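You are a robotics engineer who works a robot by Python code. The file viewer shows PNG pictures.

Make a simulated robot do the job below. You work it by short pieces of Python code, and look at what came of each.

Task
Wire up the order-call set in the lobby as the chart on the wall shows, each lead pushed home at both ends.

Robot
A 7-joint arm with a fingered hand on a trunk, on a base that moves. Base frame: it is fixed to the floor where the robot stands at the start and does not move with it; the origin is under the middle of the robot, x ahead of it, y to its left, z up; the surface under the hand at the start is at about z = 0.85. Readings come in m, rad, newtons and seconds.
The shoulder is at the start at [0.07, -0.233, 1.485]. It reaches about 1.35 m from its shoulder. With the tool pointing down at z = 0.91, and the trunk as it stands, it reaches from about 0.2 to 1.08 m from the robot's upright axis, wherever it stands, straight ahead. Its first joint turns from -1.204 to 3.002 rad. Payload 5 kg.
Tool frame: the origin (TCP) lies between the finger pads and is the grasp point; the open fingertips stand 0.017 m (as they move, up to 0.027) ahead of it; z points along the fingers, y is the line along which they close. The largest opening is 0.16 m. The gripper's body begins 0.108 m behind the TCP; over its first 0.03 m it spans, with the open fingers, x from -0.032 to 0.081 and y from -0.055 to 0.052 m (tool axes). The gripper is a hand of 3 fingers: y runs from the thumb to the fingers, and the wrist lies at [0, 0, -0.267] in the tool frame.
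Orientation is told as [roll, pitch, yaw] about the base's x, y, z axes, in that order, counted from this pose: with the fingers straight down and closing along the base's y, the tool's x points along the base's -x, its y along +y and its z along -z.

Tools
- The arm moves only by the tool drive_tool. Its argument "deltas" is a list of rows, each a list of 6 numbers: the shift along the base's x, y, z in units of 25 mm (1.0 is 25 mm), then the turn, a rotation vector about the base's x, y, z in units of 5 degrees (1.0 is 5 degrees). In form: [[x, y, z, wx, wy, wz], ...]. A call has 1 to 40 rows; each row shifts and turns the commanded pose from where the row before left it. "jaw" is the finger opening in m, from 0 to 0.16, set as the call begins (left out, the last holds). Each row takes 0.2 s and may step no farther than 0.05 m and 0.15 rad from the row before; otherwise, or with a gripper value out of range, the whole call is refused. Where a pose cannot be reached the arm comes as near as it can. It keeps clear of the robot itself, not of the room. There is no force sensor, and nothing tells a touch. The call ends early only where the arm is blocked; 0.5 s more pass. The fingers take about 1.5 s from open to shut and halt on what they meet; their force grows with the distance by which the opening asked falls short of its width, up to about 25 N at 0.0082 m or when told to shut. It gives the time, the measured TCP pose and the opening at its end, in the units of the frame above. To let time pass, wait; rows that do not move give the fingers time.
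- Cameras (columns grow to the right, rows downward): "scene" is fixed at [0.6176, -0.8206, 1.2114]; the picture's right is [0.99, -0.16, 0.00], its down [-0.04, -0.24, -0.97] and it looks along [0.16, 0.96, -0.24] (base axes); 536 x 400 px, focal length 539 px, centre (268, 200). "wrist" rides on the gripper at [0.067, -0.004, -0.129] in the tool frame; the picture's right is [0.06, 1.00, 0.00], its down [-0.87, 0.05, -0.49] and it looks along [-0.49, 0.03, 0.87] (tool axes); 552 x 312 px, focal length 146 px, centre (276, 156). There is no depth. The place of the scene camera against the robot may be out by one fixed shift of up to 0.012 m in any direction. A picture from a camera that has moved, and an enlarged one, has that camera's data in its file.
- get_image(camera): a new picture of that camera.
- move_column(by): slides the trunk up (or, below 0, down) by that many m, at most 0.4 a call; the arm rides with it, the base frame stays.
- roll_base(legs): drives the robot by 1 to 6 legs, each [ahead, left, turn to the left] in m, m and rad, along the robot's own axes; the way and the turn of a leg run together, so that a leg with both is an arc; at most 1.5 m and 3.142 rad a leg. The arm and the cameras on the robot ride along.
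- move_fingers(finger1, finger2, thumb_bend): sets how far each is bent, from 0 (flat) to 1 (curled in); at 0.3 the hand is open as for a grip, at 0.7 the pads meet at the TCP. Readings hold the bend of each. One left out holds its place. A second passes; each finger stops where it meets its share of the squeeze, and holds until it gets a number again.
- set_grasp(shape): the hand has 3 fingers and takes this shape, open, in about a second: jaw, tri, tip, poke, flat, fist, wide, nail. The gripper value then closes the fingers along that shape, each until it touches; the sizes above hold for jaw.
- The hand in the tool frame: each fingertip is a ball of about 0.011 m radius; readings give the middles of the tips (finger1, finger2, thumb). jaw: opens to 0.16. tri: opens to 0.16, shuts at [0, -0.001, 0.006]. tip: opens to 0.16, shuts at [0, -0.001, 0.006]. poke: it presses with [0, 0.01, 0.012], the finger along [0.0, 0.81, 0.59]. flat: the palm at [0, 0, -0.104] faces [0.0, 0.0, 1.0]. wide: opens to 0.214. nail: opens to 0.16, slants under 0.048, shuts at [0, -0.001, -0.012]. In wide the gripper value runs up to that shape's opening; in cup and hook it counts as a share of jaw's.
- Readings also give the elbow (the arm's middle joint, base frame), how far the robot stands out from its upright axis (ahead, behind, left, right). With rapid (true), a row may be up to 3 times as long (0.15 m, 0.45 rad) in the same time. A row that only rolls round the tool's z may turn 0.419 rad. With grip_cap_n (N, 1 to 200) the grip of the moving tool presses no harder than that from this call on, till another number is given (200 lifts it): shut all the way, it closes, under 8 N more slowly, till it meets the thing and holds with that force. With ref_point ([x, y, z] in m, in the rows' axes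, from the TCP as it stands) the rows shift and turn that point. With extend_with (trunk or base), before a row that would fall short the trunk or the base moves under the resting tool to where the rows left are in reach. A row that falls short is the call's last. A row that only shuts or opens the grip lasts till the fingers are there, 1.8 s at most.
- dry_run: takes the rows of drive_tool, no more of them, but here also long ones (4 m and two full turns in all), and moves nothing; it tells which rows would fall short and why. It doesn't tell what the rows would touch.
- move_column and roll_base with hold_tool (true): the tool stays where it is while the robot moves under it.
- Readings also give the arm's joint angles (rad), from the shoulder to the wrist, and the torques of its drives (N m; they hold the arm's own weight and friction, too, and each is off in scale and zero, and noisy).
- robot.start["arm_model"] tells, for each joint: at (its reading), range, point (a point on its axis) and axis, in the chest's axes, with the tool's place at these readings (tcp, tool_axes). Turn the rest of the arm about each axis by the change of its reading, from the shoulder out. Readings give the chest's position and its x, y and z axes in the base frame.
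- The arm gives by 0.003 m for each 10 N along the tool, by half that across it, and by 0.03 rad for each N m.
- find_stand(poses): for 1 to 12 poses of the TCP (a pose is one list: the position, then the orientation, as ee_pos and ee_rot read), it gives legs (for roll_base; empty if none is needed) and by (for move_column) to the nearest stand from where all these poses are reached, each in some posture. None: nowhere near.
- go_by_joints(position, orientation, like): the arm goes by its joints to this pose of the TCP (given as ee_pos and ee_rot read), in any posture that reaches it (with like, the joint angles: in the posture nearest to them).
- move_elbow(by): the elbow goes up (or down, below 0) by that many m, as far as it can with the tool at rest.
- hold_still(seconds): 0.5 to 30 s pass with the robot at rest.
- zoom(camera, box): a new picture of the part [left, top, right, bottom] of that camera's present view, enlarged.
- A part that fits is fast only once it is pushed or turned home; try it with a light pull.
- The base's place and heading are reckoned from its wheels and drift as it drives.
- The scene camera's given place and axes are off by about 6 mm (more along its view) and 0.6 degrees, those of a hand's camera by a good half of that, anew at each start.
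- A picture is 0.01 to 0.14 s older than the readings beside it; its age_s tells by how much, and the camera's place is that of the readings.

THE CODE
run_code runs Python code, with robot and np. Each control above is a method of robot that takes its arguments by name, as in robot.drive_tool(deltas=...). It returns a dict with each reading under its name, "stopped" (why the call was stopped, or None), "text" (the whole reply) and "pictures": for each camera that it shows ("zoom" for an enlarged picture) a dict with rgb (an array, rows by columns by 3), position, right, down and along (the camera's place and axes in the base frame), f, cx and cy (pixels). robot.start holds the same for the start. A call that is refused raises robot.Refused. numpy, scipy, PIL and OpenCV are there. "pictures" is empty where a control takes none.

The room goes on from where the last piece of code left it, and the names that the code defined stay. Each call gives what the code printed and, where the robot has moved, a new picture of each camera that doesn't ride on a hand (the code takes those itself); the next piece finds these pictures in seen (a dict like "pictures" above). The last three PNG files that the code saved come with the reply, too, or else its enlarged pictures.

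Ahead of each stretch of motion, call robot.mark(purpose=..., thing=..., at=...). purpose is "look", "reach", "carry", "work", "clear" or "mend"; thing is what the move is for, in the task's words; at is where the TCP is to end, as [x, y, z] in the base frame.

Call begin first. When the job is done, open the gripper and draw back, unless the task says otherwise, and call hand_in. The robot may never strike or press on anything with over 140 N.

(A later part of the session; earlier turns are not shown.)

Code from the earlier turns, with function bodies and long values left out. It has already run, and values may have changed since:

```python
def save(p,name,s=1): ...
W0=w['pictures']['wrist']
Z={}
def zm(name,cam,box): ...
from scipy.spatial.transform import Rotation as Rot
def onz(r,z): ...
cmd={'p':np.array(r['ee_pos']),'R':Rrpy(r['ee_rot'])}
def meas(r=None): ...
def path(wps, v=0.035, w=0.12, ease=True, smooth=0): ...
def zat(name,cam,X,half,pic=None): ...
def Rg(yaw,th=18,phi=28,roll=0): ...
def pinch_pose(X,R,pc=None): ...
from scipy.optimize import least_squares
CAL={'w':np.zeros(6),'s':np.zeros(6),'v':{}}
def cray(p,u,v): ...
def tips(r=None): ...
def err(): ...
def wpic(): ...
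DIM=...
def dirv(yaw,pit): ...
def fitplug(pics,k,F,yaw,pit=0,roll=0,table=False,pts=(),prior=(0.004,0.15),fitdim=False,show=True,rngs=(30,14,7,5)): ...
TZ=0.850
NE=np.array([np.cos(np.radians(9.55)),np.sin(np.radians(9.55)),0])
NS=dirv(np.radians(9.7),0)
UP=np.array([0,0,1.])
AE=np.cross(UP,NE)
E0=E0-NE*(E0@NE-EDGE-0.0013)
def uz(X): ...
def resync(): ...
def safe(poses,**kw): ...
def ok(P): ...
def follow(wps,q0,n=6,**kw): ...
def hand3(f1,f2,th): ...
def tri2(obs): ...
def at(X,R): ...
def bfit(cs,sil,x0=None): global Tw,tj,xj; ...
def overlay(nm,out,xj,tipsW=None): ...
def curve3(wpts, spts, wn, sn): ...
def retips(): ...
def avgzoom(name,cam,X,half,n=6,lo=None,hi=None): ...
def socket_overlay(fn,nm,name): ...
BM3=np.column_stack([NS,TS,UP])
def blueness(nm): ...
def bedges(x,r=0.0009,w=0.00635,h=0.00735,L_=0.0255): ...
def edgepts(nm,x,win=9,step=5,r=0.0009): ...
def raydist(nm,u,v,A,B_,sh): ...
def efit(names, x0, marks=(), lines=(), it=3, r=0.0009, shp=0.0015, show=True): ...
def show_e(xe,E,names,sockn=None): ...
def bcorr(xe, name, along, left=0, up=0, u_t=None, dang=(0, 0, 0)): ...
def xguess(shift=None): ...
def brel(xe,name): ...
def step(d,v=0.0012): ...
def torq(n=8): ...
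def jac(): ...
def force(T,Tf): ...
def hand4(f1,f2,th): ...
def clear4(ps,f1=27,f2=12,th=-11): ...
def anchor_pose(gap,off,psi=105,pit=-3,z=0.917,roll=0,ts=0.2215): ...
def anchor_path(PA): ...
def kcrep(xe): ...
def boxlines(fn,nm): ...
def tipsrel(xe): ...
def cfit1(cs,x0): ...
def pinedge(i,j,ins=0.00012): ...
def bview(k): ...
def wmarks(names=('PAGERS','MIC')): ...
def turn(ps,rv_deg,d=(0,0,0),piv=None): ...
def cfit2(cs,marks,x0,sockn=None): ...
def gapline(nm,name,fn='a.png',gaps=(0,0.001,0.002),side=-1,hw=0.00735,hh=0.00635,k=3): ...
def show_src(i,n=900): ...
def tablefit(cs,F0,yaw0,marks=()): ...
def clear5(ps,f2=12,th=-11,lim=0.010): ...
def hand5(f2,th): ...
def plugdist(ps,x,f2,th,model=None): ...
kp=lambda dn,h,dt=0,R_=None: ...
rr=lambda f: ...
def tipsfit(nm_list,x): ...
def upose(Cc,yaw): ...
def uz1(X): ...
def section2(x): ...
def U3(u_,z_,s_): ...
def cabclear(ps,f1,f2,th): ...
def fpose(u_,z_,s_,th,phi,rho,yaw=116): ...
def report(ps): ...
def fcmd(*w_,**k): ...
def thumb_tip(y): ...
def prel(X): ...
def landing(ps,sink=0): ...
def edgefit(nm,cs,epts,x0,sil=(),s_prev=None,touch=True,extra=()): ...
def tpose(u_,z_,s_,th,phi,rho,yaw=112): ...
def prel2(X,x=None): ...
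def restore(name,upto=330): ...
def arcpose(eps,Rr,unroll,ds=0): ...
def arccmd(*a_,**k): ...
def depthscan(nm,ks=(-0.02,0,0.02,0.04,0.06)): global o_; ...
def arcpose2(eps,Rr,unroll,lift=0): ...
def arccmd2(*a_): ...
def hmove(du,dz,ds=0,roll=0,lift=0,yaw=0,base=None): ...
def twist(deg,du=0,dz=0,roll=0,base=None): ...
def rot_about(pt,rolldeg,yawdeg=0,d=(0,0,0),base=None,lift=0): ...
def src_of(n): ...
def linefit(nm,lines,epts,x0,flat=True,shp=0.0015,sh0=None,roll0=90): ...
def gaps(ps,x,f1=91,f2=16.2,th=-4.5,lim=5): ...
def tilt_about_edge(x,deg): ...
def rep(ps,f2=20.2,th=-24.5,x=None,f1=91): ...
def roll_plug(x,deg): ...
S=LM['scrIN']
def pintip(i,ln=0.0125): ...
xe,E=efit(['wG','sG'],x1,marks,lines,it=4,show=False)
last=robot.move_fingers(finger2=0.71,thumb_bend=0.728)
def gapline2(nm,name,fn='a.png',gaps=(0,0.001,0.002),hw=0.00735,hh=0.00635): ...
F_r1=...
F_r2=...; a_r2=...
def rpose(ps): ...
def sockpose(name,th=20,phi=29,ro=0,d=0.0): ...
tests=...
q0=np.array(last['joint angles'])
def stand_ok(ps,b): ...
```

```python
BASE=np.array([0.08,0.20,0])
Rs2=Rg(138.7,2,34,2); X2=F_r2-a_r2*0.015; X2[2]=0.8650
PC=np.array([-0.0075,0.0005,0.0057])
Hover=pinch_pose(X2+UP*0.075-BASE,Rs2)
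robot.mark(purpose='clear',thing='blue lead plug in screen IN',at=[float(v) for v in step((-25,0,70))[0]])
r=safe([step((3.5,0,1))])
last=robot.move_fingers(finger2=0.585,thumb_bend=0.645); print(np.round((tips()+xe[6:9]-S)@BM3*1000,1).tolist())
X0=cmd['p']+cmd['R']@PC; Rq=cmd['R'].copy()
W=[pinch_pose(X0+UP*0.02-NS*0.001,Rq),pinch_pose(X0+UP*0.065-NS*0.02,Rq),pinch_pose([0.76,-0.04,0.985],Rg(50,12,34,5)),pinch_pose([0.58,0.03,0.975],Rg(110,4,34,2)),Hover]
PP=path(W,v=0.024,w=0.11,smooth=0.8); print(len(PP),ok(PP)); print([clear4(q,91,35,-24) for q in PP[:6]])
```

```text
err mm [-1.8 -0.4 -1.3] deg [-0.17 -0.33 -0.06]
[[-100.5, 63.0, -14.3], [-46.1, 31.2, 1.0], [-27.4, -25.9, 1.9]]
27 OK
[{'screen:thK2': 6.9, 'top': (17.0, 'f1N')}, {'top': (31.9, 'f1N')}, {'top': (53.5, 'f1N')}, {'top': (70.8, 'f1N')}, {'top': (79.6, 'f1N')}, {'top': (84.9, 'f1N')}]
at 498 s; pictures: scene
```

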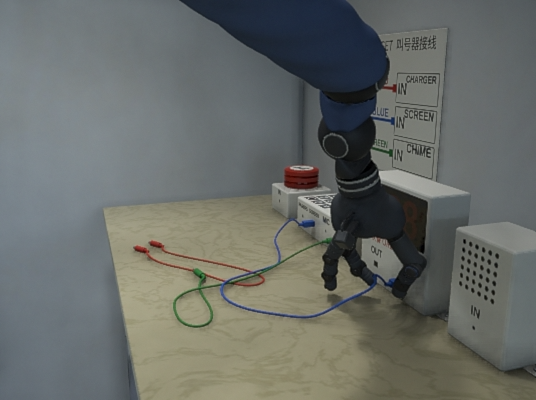

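```python
r=safe(PP[:5])
robot.mark(purpose='reach',thing='red lead, first plug',at=[float(v) for v in pinch_pose(X2,Rs2)[0]])
r=safe(PP[5:]); print(last['joint angles'],last['text'][-420:])
pB,RB_=meas(); eB=err().copy()
avgzoom('sg4','scene',S-NS*0.012,22,n=3)
r=robot.roll_base(legs=[[0.08,0.20,0]]); last=r; print(r['stopped'],r['text'])
```

```text
err mm [-0.1  0.3 -0.3] deg [-0.26 -0.49  0.24]
err mm [ 0.2 -1.2 -0.2] deg [0.38 0.1  0.31]
[1.522, 0.182, -1.951, 2.079, -1.234, -0.185, -1.152] .185, -1.152]
joint torques: [48.75, 2.02, 16.04, 3.88, 0.14, -0.45, 0.43]
elbow: [0.6283, -0.3001, 1.4455]
joints allow a turn about the tool's z of: [4.189, -1.92]
trunk travel left (down, up): [-0.875, 0.065]
robot x, y, heading: [-0.0001, -0.0002, -0.001]
stands out: [0.718, 0.28, 0.28, 0.393]
chest position: [0.0058, -0.0024, 1.485]
chest axes: [[1.0, 0.0, -0.0045], [0.0001, 1.0, 0.0017], [0.0045, -0.0017, 1.0]]
None clock: 506.0
ee_pos: [0.5689, 0.2806, 0.945]
ee_rot: [0.003, -0.052, 3.018]
finger_gap: 0.1014
shape: fingers
bend: [0.3, 0.58, 0.63]
fingertips: [[0.0152, 0.0905, 0.0054], [-0.0145, 0.0347, 0.0065], [-0.0002, -0.0246, 0.0033]]
joint angles: [1.522, 0.182, -1.951, 2.079, -1.234, -0.183, -1.152]
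joint torques: [50.59, 2.37, 14.29, 4.88, 0.49, -0.33, 0.18]
elbow: [0.7079, -0.1055, 1.4452]
trunk travel left (down, up): [-0.876, 0.064]
robot x, y, heading: [0.0789, 0.1976, -0.003]
stands out: [0.718, 0.28, 0.28, 0.393]
chest position: [0.0899, 0.1979, 1.4861]
chest axes: [[1.0, -0.0005, -0.0048], [0.0006, 1.0, 0.001], [0.0048, -0.001, 1.0]]
at 506 s; pictures: scene, sg4.png
```

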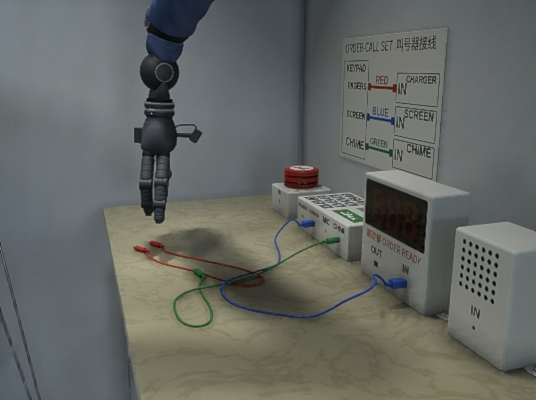

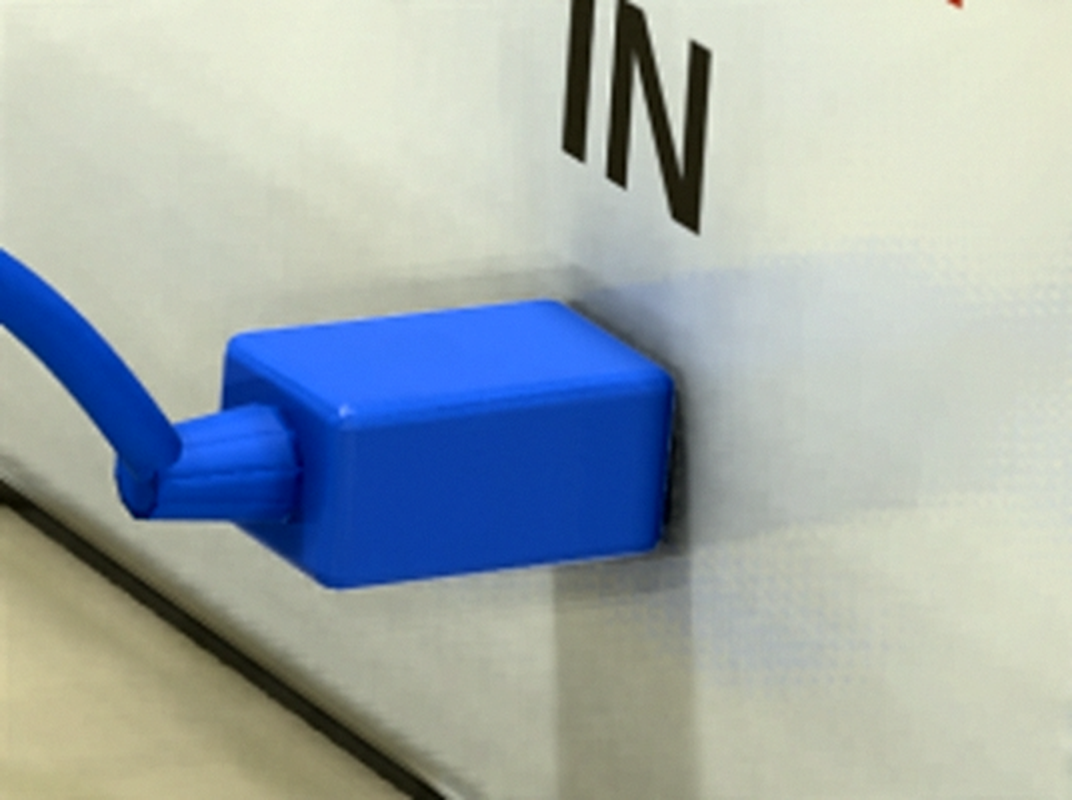

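```python
last=robot.move_fingers(finger2=0.70,thumb_bend=0.708); print(last['fingertips'])
resync(); retips()
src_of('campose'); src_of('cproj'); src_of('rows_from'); print(CAL)
pw=wpic(); Z['w_all']=pw; save(pw,'w.png',2)
zat('w_r','wrist',(F_r1+F_r2)/2-a_r2*0.01,50,pw)
p,R=meas(); avgzoom('s_t','scene',p+R@PC,22,n=3)
```

```text
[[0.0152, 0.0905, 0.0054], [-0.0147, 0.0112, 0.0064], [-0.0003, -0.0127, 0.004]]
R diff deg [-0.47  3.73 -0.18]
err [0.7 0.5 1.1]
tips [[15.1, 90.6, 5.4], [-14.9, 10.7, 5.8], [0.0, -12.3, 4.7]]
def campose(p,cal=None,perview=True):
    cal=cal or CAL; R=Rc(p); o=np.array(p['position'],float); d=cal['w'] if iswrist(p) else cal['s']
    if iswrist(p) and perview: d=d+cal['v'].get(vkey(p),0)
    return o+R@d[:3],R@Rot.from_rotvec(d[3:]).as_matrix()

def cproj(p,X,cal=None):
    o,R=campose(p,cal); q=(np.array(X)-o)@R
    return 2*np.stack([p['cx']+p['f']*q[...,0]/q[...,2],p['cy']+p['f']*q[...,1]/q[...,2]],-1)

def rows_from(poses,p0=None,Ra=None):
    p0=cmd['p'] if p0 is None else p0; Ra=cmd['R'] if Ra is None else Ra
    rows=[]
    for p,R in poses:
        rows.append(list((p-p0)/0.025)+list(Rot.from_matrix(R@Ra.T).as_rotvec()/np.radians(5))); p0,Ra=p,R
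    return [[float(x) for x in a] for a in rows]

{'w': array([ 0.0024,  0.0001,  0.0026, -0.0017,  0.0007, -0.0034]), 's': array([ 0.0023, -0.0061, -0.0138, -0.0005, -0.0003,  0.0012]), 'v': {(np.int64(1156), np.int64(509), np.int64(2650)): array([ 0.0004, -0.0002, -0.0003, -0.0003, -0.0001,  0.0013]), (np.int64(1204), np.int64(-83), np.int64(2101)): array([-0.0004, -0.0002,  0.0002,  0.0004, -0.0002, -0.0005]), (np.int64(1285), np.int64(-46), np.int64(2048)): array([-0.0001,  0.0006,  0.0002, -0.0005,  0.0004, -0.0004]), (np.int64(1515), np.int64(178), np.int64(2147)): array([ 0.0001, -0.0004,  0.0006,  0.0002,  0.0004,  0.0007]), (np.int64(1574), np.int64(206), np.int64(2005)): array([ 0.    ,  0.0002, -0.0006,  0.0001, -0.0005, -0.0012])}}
at 508 s; pictures: scene, w.png, w_r.png, s_t.png
```

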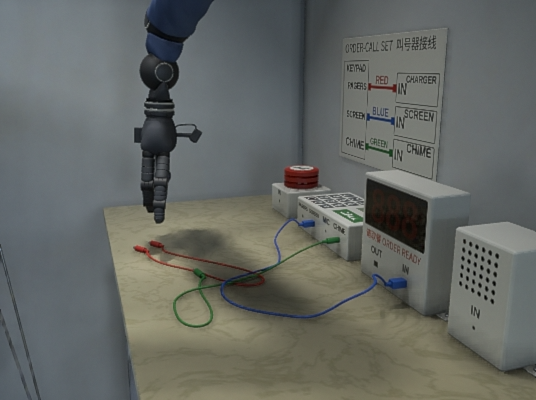

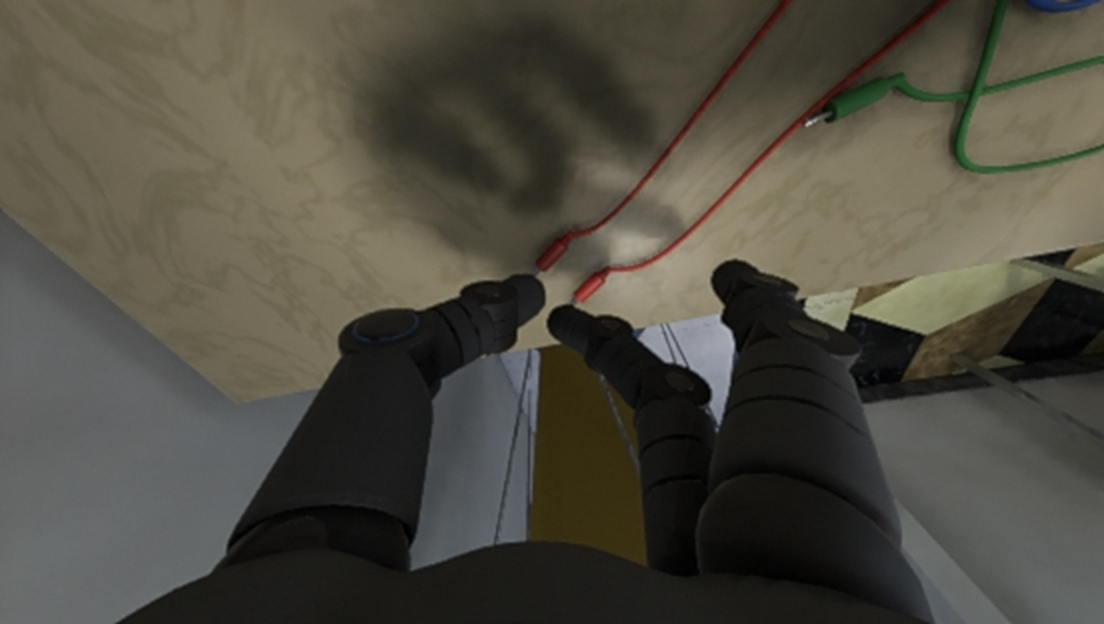

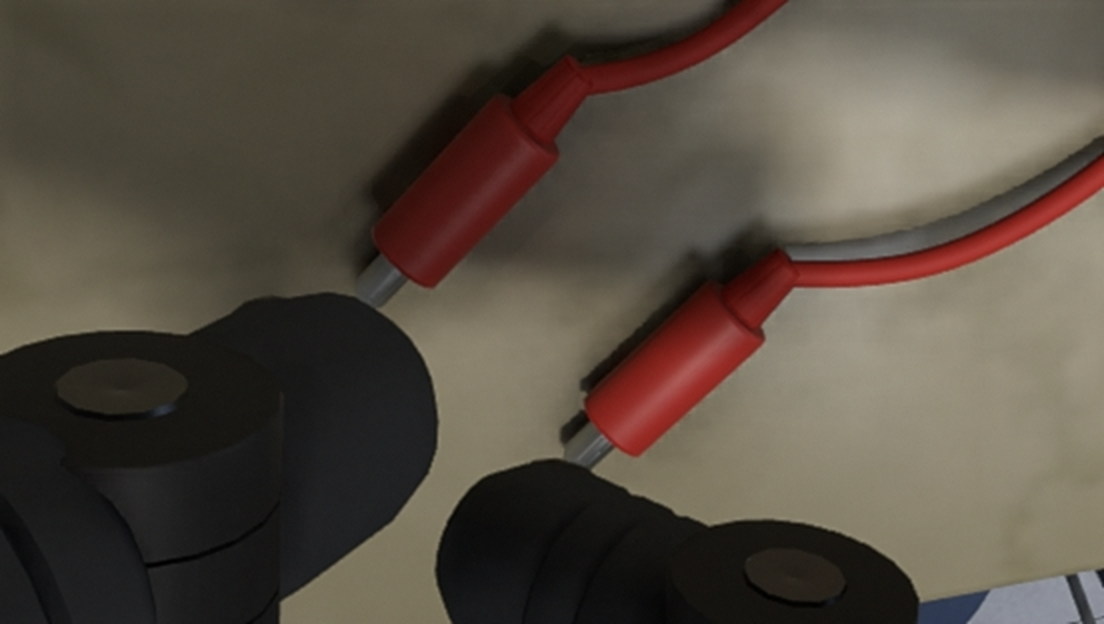

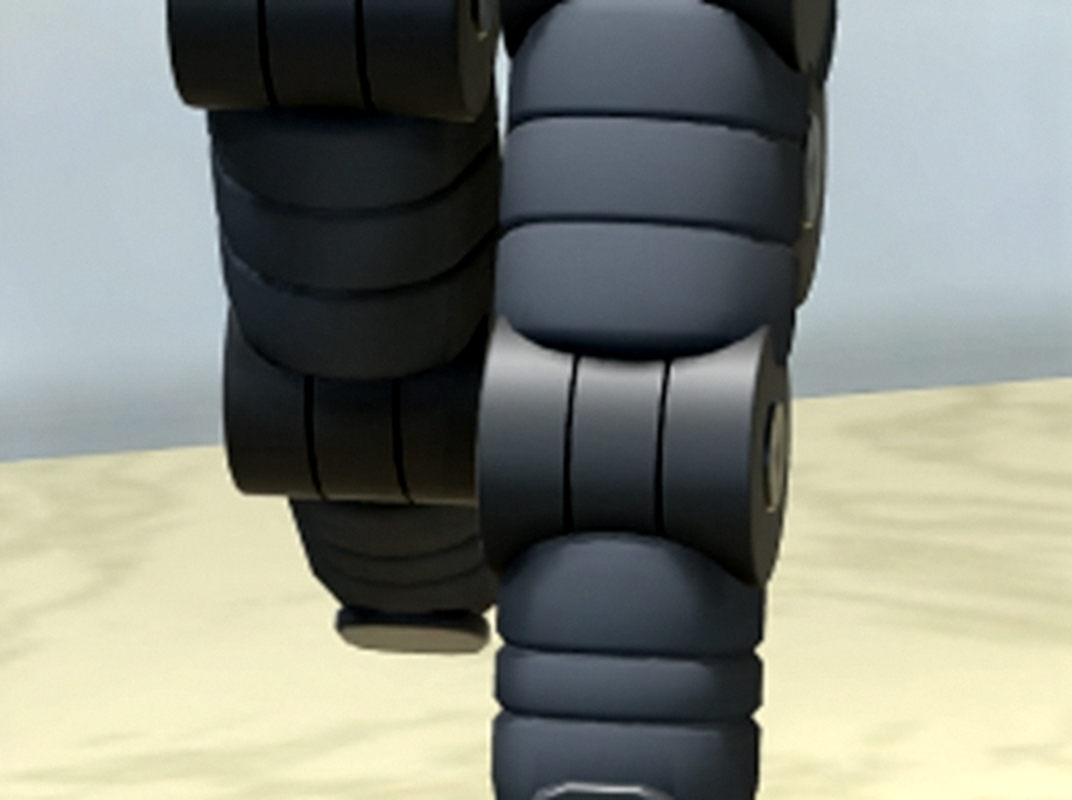

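```python
cmd['R']=Rot.from_rotvec(UP*-0.002).as_matrix()@Hover[1]
Fw1,aw1,_=fitplug(['w_r'],'r',onz(cray('w_r',612,428),0.8556),138,table=True,prior=(0.01,0.3),show=False,rngs=(14,7,5,5))
Fw2,aw2,_=fitplug(['w_r'],'r',onz(cray('w_r',402,262),0.8556),138,table=True,prior=(0.01,0.3),show=True,rngs=(14,7,5,5))
print('scene-wrist',np.round((F_r1-Fw1)*1000,1),np.round((F_r2-Fw2)*1000,1))
zm('wE1','wrist',[90,170,210,230]); zm('wE2','wrist',[410,100,552,180])
```

```text
F [0.5186 0.2586 0.8557] yaw/pit/roll [135.72  -0.02  -0.  ] dims [26.   5.6] n [79] rms px [1.92]
F [0.5479 0.2877 0.8557] yaw/pit/roll [134.31  -0.01   0.  ] dims [26.   5.6] n [77] rms px [1.34]
scene-wrist [-1.4  2.8 -0. ] [-1.3  2.6 -0. ]
at 508 s; pictures: w_r_o.png, wE1.png, wE2.png
```

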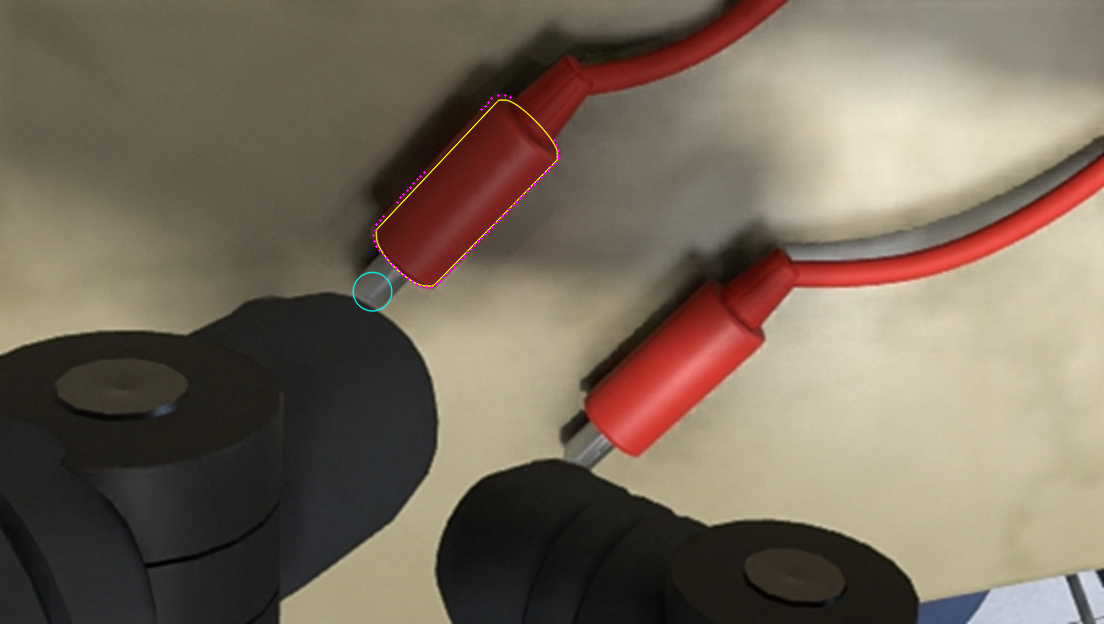

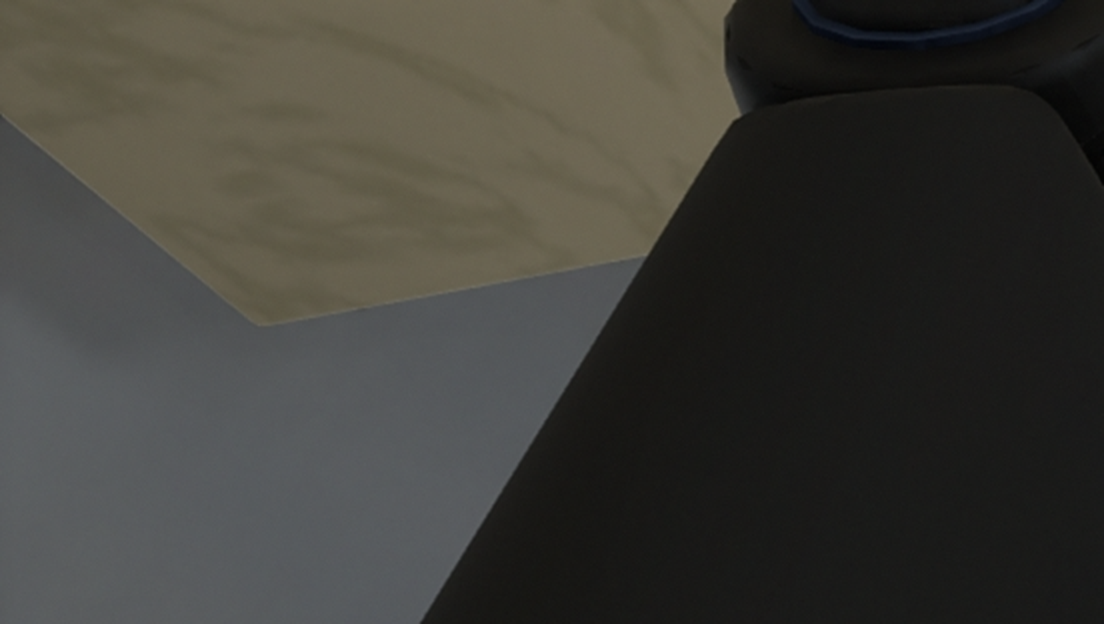

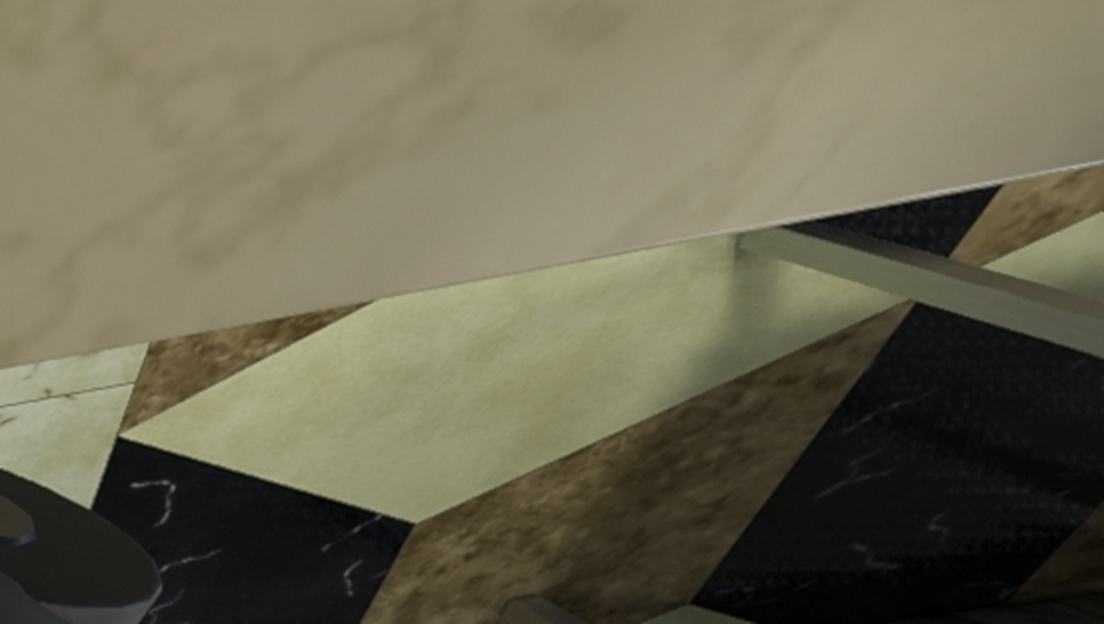

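```python
for nm,pts in(('wE1',[(260,326),(500,282),(645,256)]),('w_r',[(925,602),(1100,569)]),('wE2',[(2,369),(375,298),(700,236),(1100,161)])):
    print(nm,[uz(onz(cray(nm,*q),0.8498)).tolist() for q in pts])
print(uz(onz(cray('sW',64,413),0.8498)))
for nm,F_,yw in(('w_r',Fw2,135),('w_r',Fw1,135),('s_r',F_r2,137),('s_r',F_r1,137)):
    fitplug([nm],'r',F_,yw,table=True,prior=(0.01,0.3),show=False,rngs=(7,5,5),fitdim=True)
```

```text
wE1 [[-4.0, 0.0, 808.1], [-3.6, 0.0, 741.5], [-3.5, 0.0, 703.1]]
w_r [[-0.4, 0.0, 374.5], [-0.0, 0.0, 346.2]]
wE2 [[1.4, 0.0, 219.2], [2.5, 0.0, 147.8], [3.4, 0.0, 89.8], [4.2, 0.0, 23.1]]
[ -5.3   0.  812.9]
F [0.5482 0.2877 0.856 ] yaw/pit/roll [134.79   0.01  -0.  ] dims [26.14  5.99] n [83] rms px [0.25]
F [0.519  0.2588 0.8559] yaw/pit/roll [134.91   0.01  -0.  ] dims [26.19  5.95] n [81] rms px [0.3]
F [0.5473 0.2883 0.856 ] yaw/pit/roll [133.89  -0.02  -0.  ] dims [26.76  6.  ] n [87] rms px [0.35]
F [0.5179 0.2595 0.856 ] yaw/pit/roll [134.04  -0.02   0.  ] dims [26.77  5.98] n [97] rms px [0.28]
at 508 s; pictures: none, as the robot has not moved
```

```python
DIM['r']['r']=0.006
Fw2=np.array([0.5482,0.2877,0.856]); Fw1=np.array([0.519,0.2588,0.856]); aw2=dirv(np.radians(134.7),0); aw1=aw2.copy()
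last=robot.move_fingers(thumb_bend=0.717); t_=retips()
PC=(t_[1]+t_[2])/2; print(PC)
Rs2=Rg(134.7,2,35,1.5); X2=Fw2-aw2*0.0155; X2[2]=0.8653
e=np.array([0.0005,0.0,0.0007])
A=pinch_pose(X2+UP*0.007-e,Rs2)
nm_,P_,rad_=hand3(91,10.7,-10.5); Q=pinch_pose(X2,Rs2); Qw=Q[0]+P_@Q[1].T; dz=(Qw[:,2]-0.8498-rad_)*1000
print({k:round(float(min(d for d,n in zip(dz,nm_) if n==k)),1) for k in('f1a','f1N','f2a','f2N','th1','thN')})
r=safe(path([A],v=0.016,w=0.08))
zat('w_r','wrist',Fw2-aw2*0.012,44); avgzoom('s_r2','scene',Fw2-aw2*0.012+UP*0.008,24,n=2)
Fw2,aw2,_=fitplug(['w_r'],'r',Fw2,134.7,table=True,show=True,rngs=(14,7,5,5))
p,R=meas(); T=tips(); nL=np.cross(UP,aw2)
print([[round(float(v*1000),1) for v in((t-Fw2)@nL,t[2]-0.8498,-(t-Fw2)@aw2)] for t in T])
```

```text
tips [[15.7, 90.5, 6.2], [-14.9, 10.8, 5.8], [-0.2, -10.3, 3.6]]
[-0.0075  0.0002  0.0047]
{'f1a': 2.8, 'f1N': 2.9, 'f2a': 4.0, 'f2N': -0.6, 'th1': 3.2, 'thN': 0.2}
err mm [0.4 0.8 0.7] deg [0.49 0.34 0.59]
F [0.5489 0.2875 0.856 ] yaw/pit/roll [134.97   0.01  -0.  ] dims [26.  6.] n [48] rms px [0.89]
[[60.7, 20.2, 84.9], [13.2, 21.2, 14.6], [-11.7, 23.8, 14.9]]
at 510 s; pictures: scene, w_r.png, s_r2.png, w_r_o.png
```

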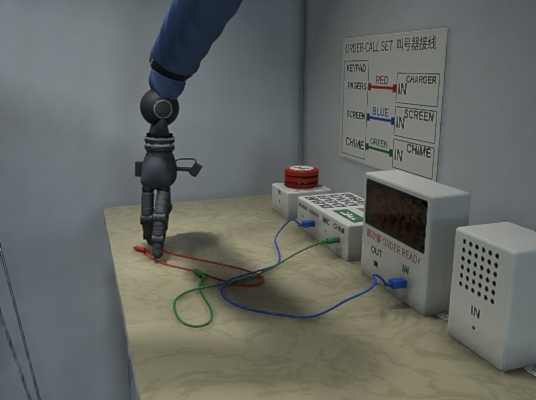

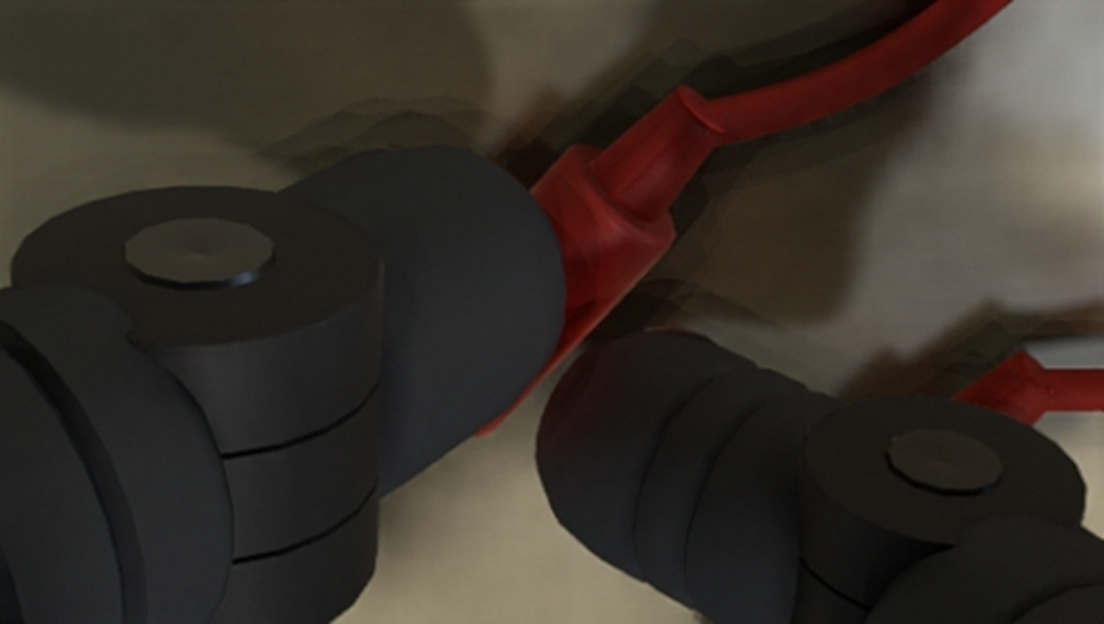

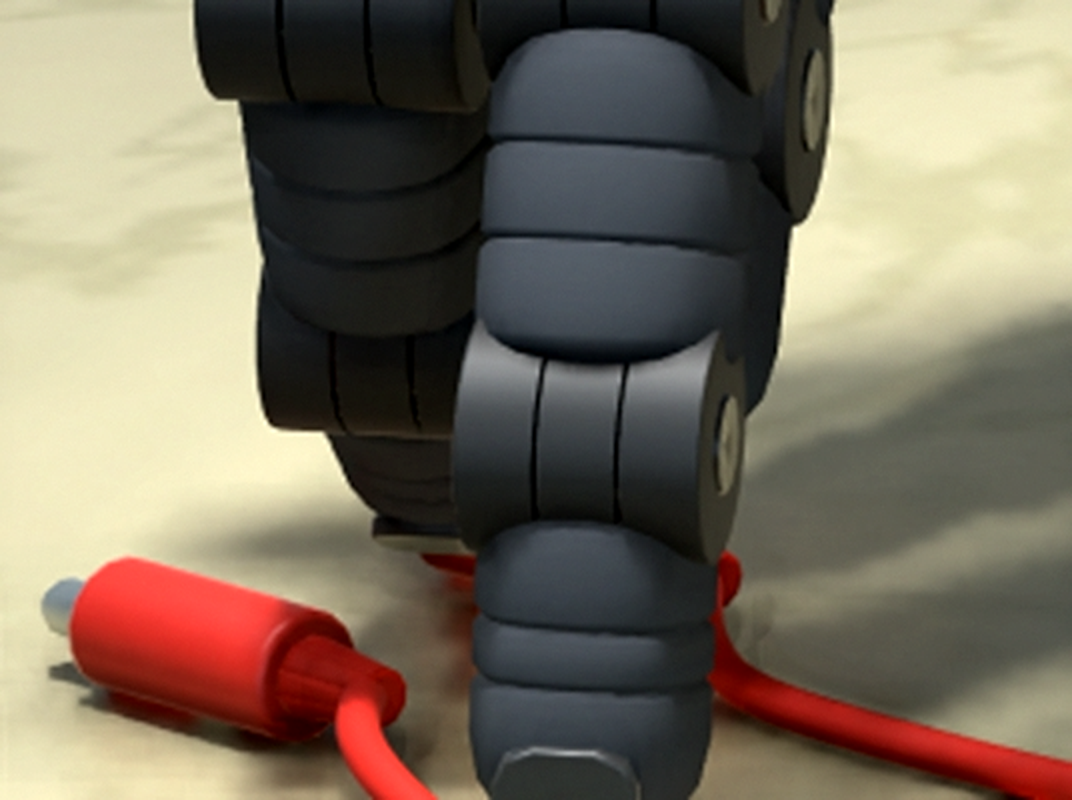

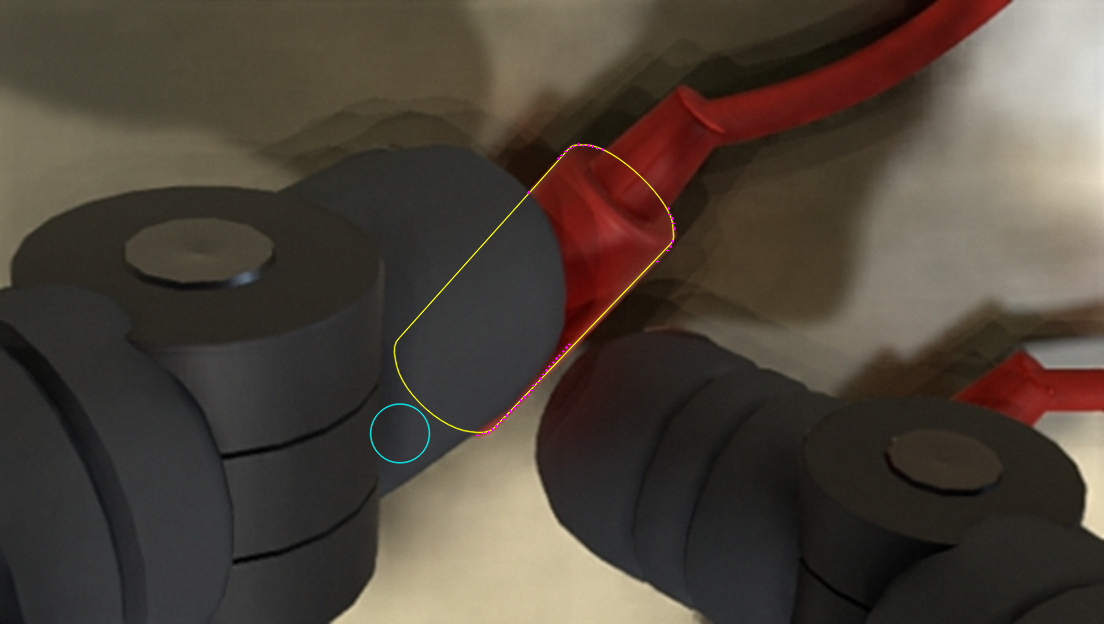

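```python
e=np.array([0.0004,0.0008,0.0007]); HZ=0.0163
def ppose(u_,z_,s_,yaw,th=-2.5,phi=35,ro=6): return pinch_pose(U3(u_,z_,s_)-e,Rg(yaw,th,phi,ro))
X2=Fw2-aw2*0.0152+nL*0.0004; u0,_,s0=uz(X2); print(u0,s0)
A0=ppose(u0,20,s0,134.7); A1=ppose(u0,16.3,s0,134.7)
P1=path([A0,A1],v=0.003,w=0.06)
r=safe(P1); print(last['fingertips'])
W=[ppose(u0-22,16.3,s0+33,132),ppose(35,16.3,505,122),ppose(12,16.3,521,110),ppose(3.0,16.3,521,103)]
PP=path(W,v=0.008,w=0.06,smooth=1.5); print(len(PP),ok(PP))
robot.mark(purpose='carry',thing='red lead, first plug: slide it to the counter edge',at=[float(v) for v in W[-1][0]])
r=safe(PP); print(last['fingertips'],last['joint angles'])
p,R=meas(); X=p+R@PC-UP*0.008
zat('w_r','wrist',X,44); avgzoom('s_r2','scene',X,26,n=2)
```

```text
90.0 429.8
err mm [-0.4  0.9  1.1] deg [0.37 0.2  0.12]
[[0.0152, 0.0905, 0.0054], [-0.0147, 0.0112, 0.0064], [-0.0002, -0.009, 0.0032]]
20 OK
err mm [ 0.3 -0.2  1. ] deg [0.62 0.03 0.42]
[[0.0152, 0.0905, 0.0054], [-0.0152, 0.0097, 0.0058], [-0.0002, -0.009, 0.0032]] [1.426, -0.059, -2.051, 2.009, -1.21, -0.223, -0.374]
at 516 s; pictures: scene, w_r.png, s_r2.png
```

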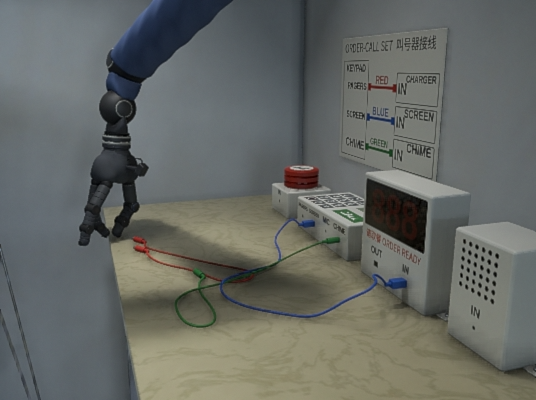

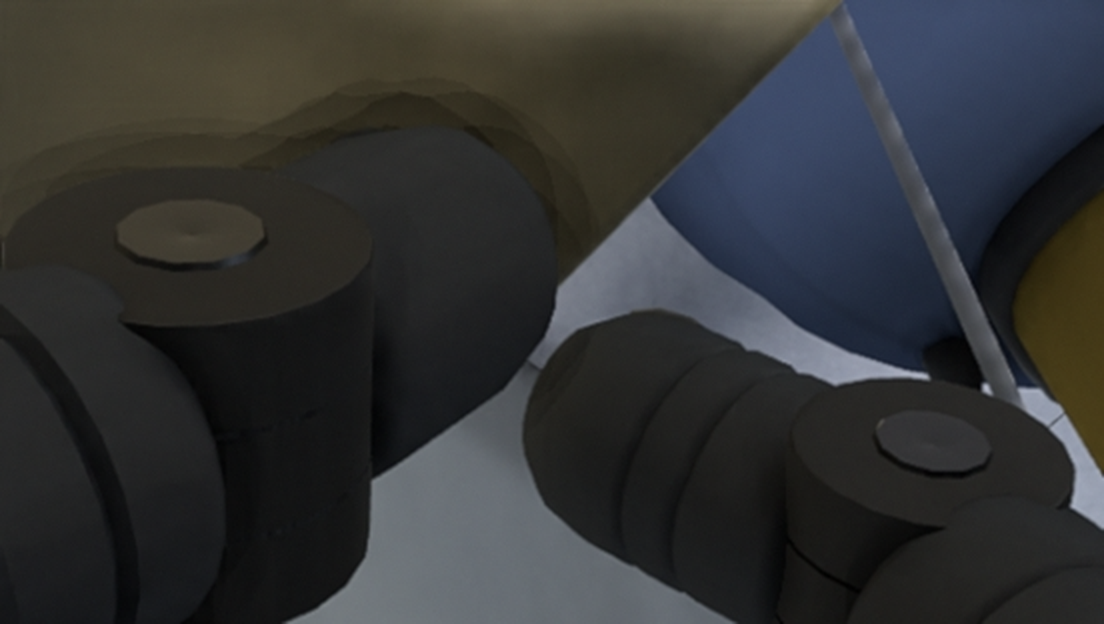

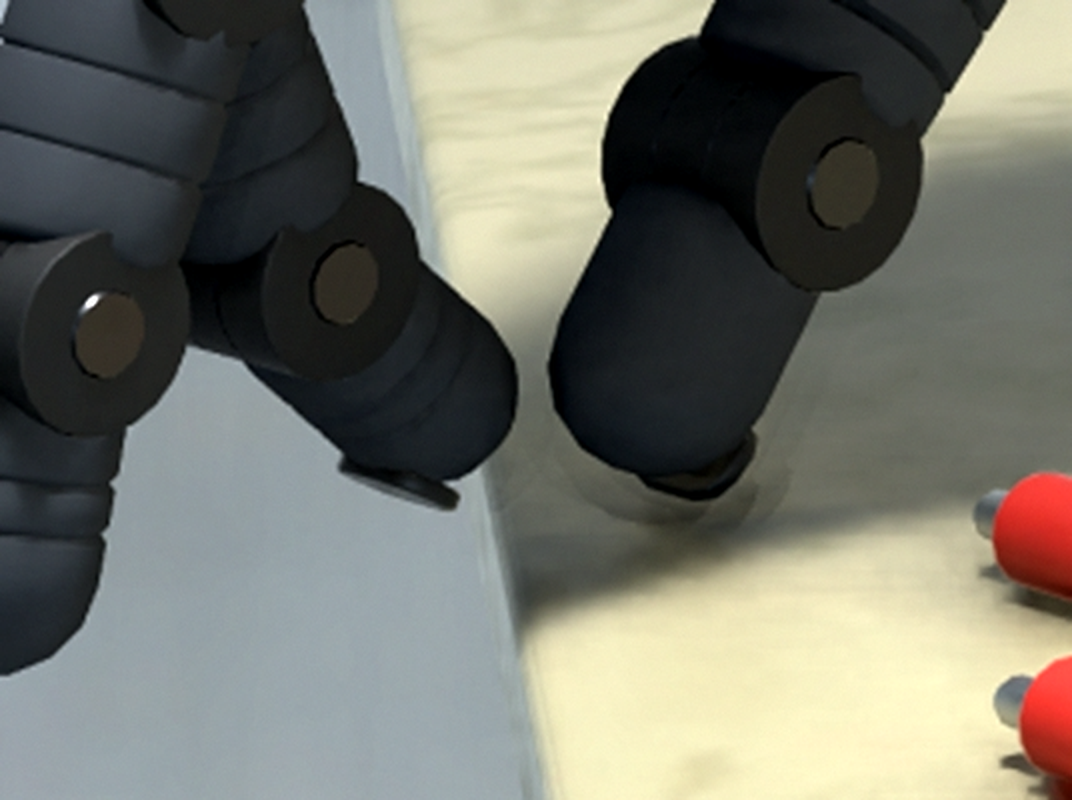

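```python
avgzoom('s_r','scene',onz(cray('s_r2',1050,600),0.856),26,n=4)
pw=wpic(); Z['w_all']=pw; save(pw,'w.png',2)
T=tips(); print([uz(t).tolist() for t in T])
for k,pts,rad in((1,[(470,305),(505,340),(518,385),(508,435),(475,468)],0.0105),(2,[(560,320),(550,370),(558,415),(585,452),(630,472)],0.0116)):
    def res(d):
        o=[]
        for q in pts: o0,D=cray('s_r2',*q); o.append(np.linalg.norm(np.cross(T[k]+d-o0,D))-rad)
        return np.r_[np.array(o)/0.0002,(d@AE)/0.001]
    s=least_squares(res,np.zeros(3),x_scale=1e-3); print(k,'true-reading',np.round([s.x@NE*1000,s.x[2]*1000,s.x@AE*1000],1),np.round(s.fun,1))
print('edge',[uz(onz(cray('w_r',*q),0.8498)).tolist() for q in((838,3),(700,146),(560,290))],[uz(onz(cray('s_r2',*q),0.8498)).tolist() for q in((395,5),(470,400),(548,795))])
```

```text
[[-52.8, 24.5, 445.7], [-9.6, 16.8, 520.0], [14.5, 17.0, 520.2]]
1 true-reading [-1.7 -0.2  0. ] [ 0.1 -0.2 -0.3  0.8 -0.5  0. ]
2 true-reading [-0.5 -0.6 -0. ] [ 0.5 -1.   0.1  0.9 -0.5 -0. ]
edge [[-1.9, 0.0, 484.6], [-2.3, 0.0, 501.5], [-2.6, 0.0, 519.9]] [[-5.5, 0.0, 747.1], [-4.5, 0.0, 570.1], [-3.5, 0.0, 429.7]]
at 516 s; pictures: s_r.png, w.png
```

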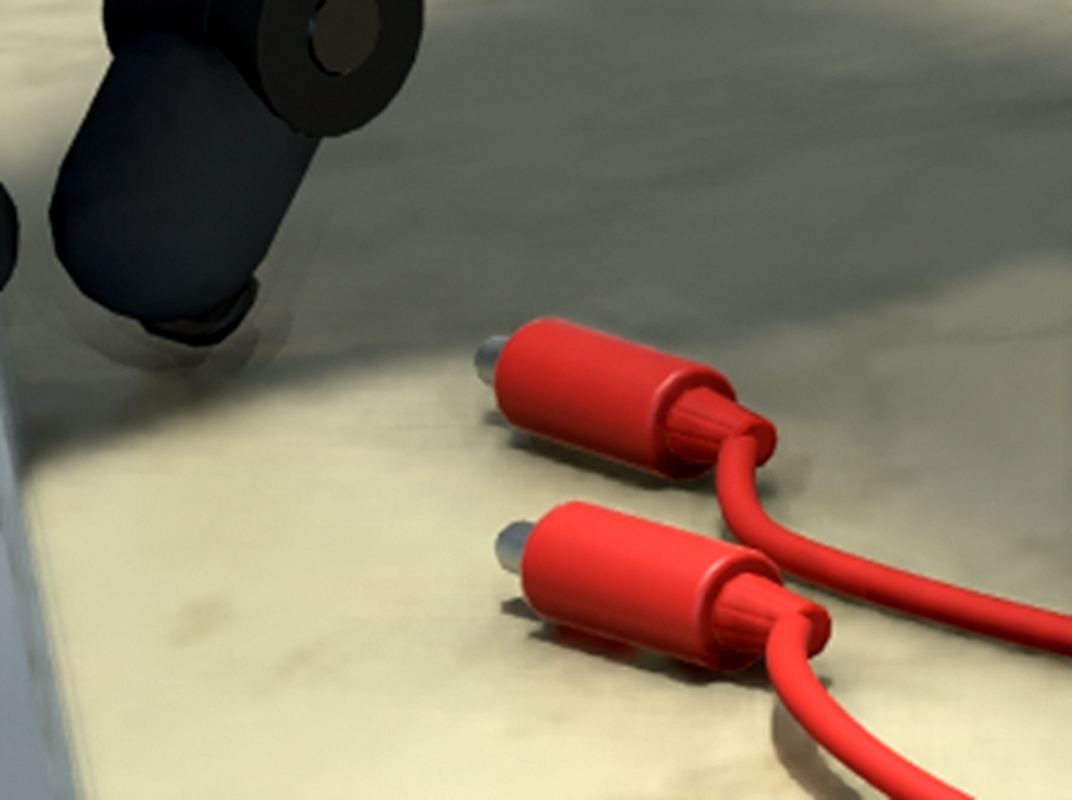

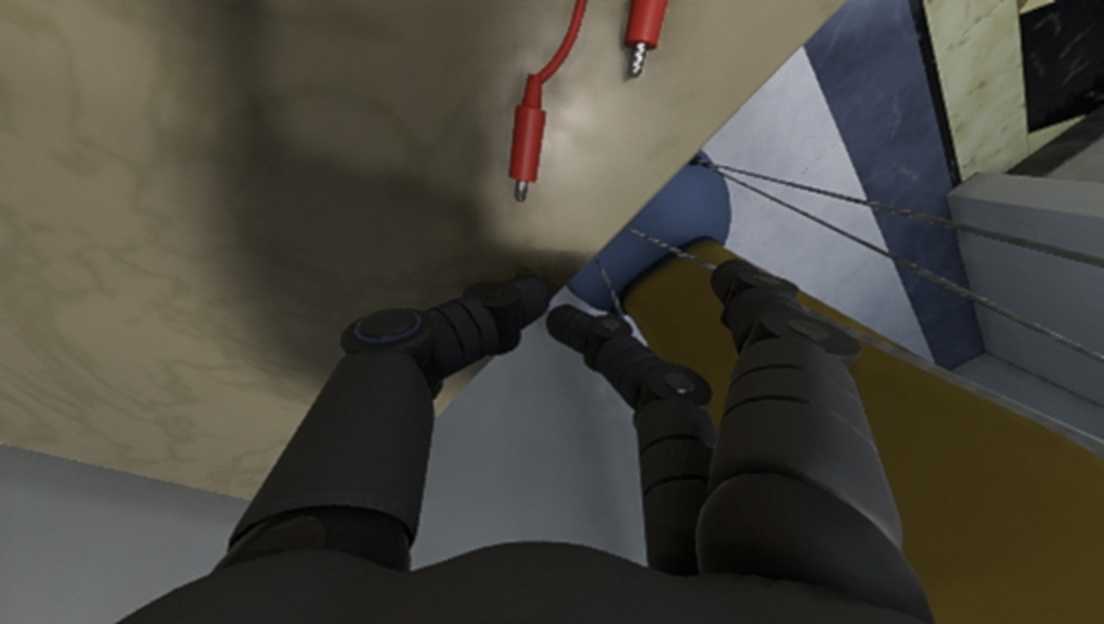

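```python
zat('w_r','wrist',onz(cray('w_all',528,140),0.856),40,pw)
Fw2,aw2,_=fitplug(['w_r'],'r',onz(cray('w_all',523,180),0.856),131,table=True,show=True,prior=(0.01,0.3),rngs=(20,10,5,5))
Fs2,as2,_=fitplug(['s_r'],'r',onz(cray('s_r',530,368),0.856),131,table=True,show=False,prior=(0.01,0.3),rngs=(20,10,5,5))
Fs1,as1,_=fitplug(['s_r'],'r',onz(cray('s_r',556,552),0.856),134,table=True,show=False,prior=(0.01,0.3),rngs=(20,10,5,5))
print(uz(Fw2),uz(Fs2),uz(Fs1))
zm('sK','scene',[100,200,340,380])
```

```text
F [0.5117 0.3214 0.8562] yaw/pit/roll [131.6    0.12  -0.  ] dims [26.  6.] n [252] rms px [0.79]
F [0.5106 0.3221 0.856 ] yaw/pit/roll [132.23   0.47  -0.  ] dims [26.  6.] n [114] rms px [0.45]
F [0.5179 0.2596 0.856 ] yaw/pit/roll [135.38   0.55  -0.  ] dims [26.  6.] n [86] rms px [0.34]
[ 50.4   6.4 482. ] [ 49.5   6.2 482.9] [ 46.3   6.2 420. ]
at 516 s; pictures: w_r.png, w_r_o.png, sK.png
```

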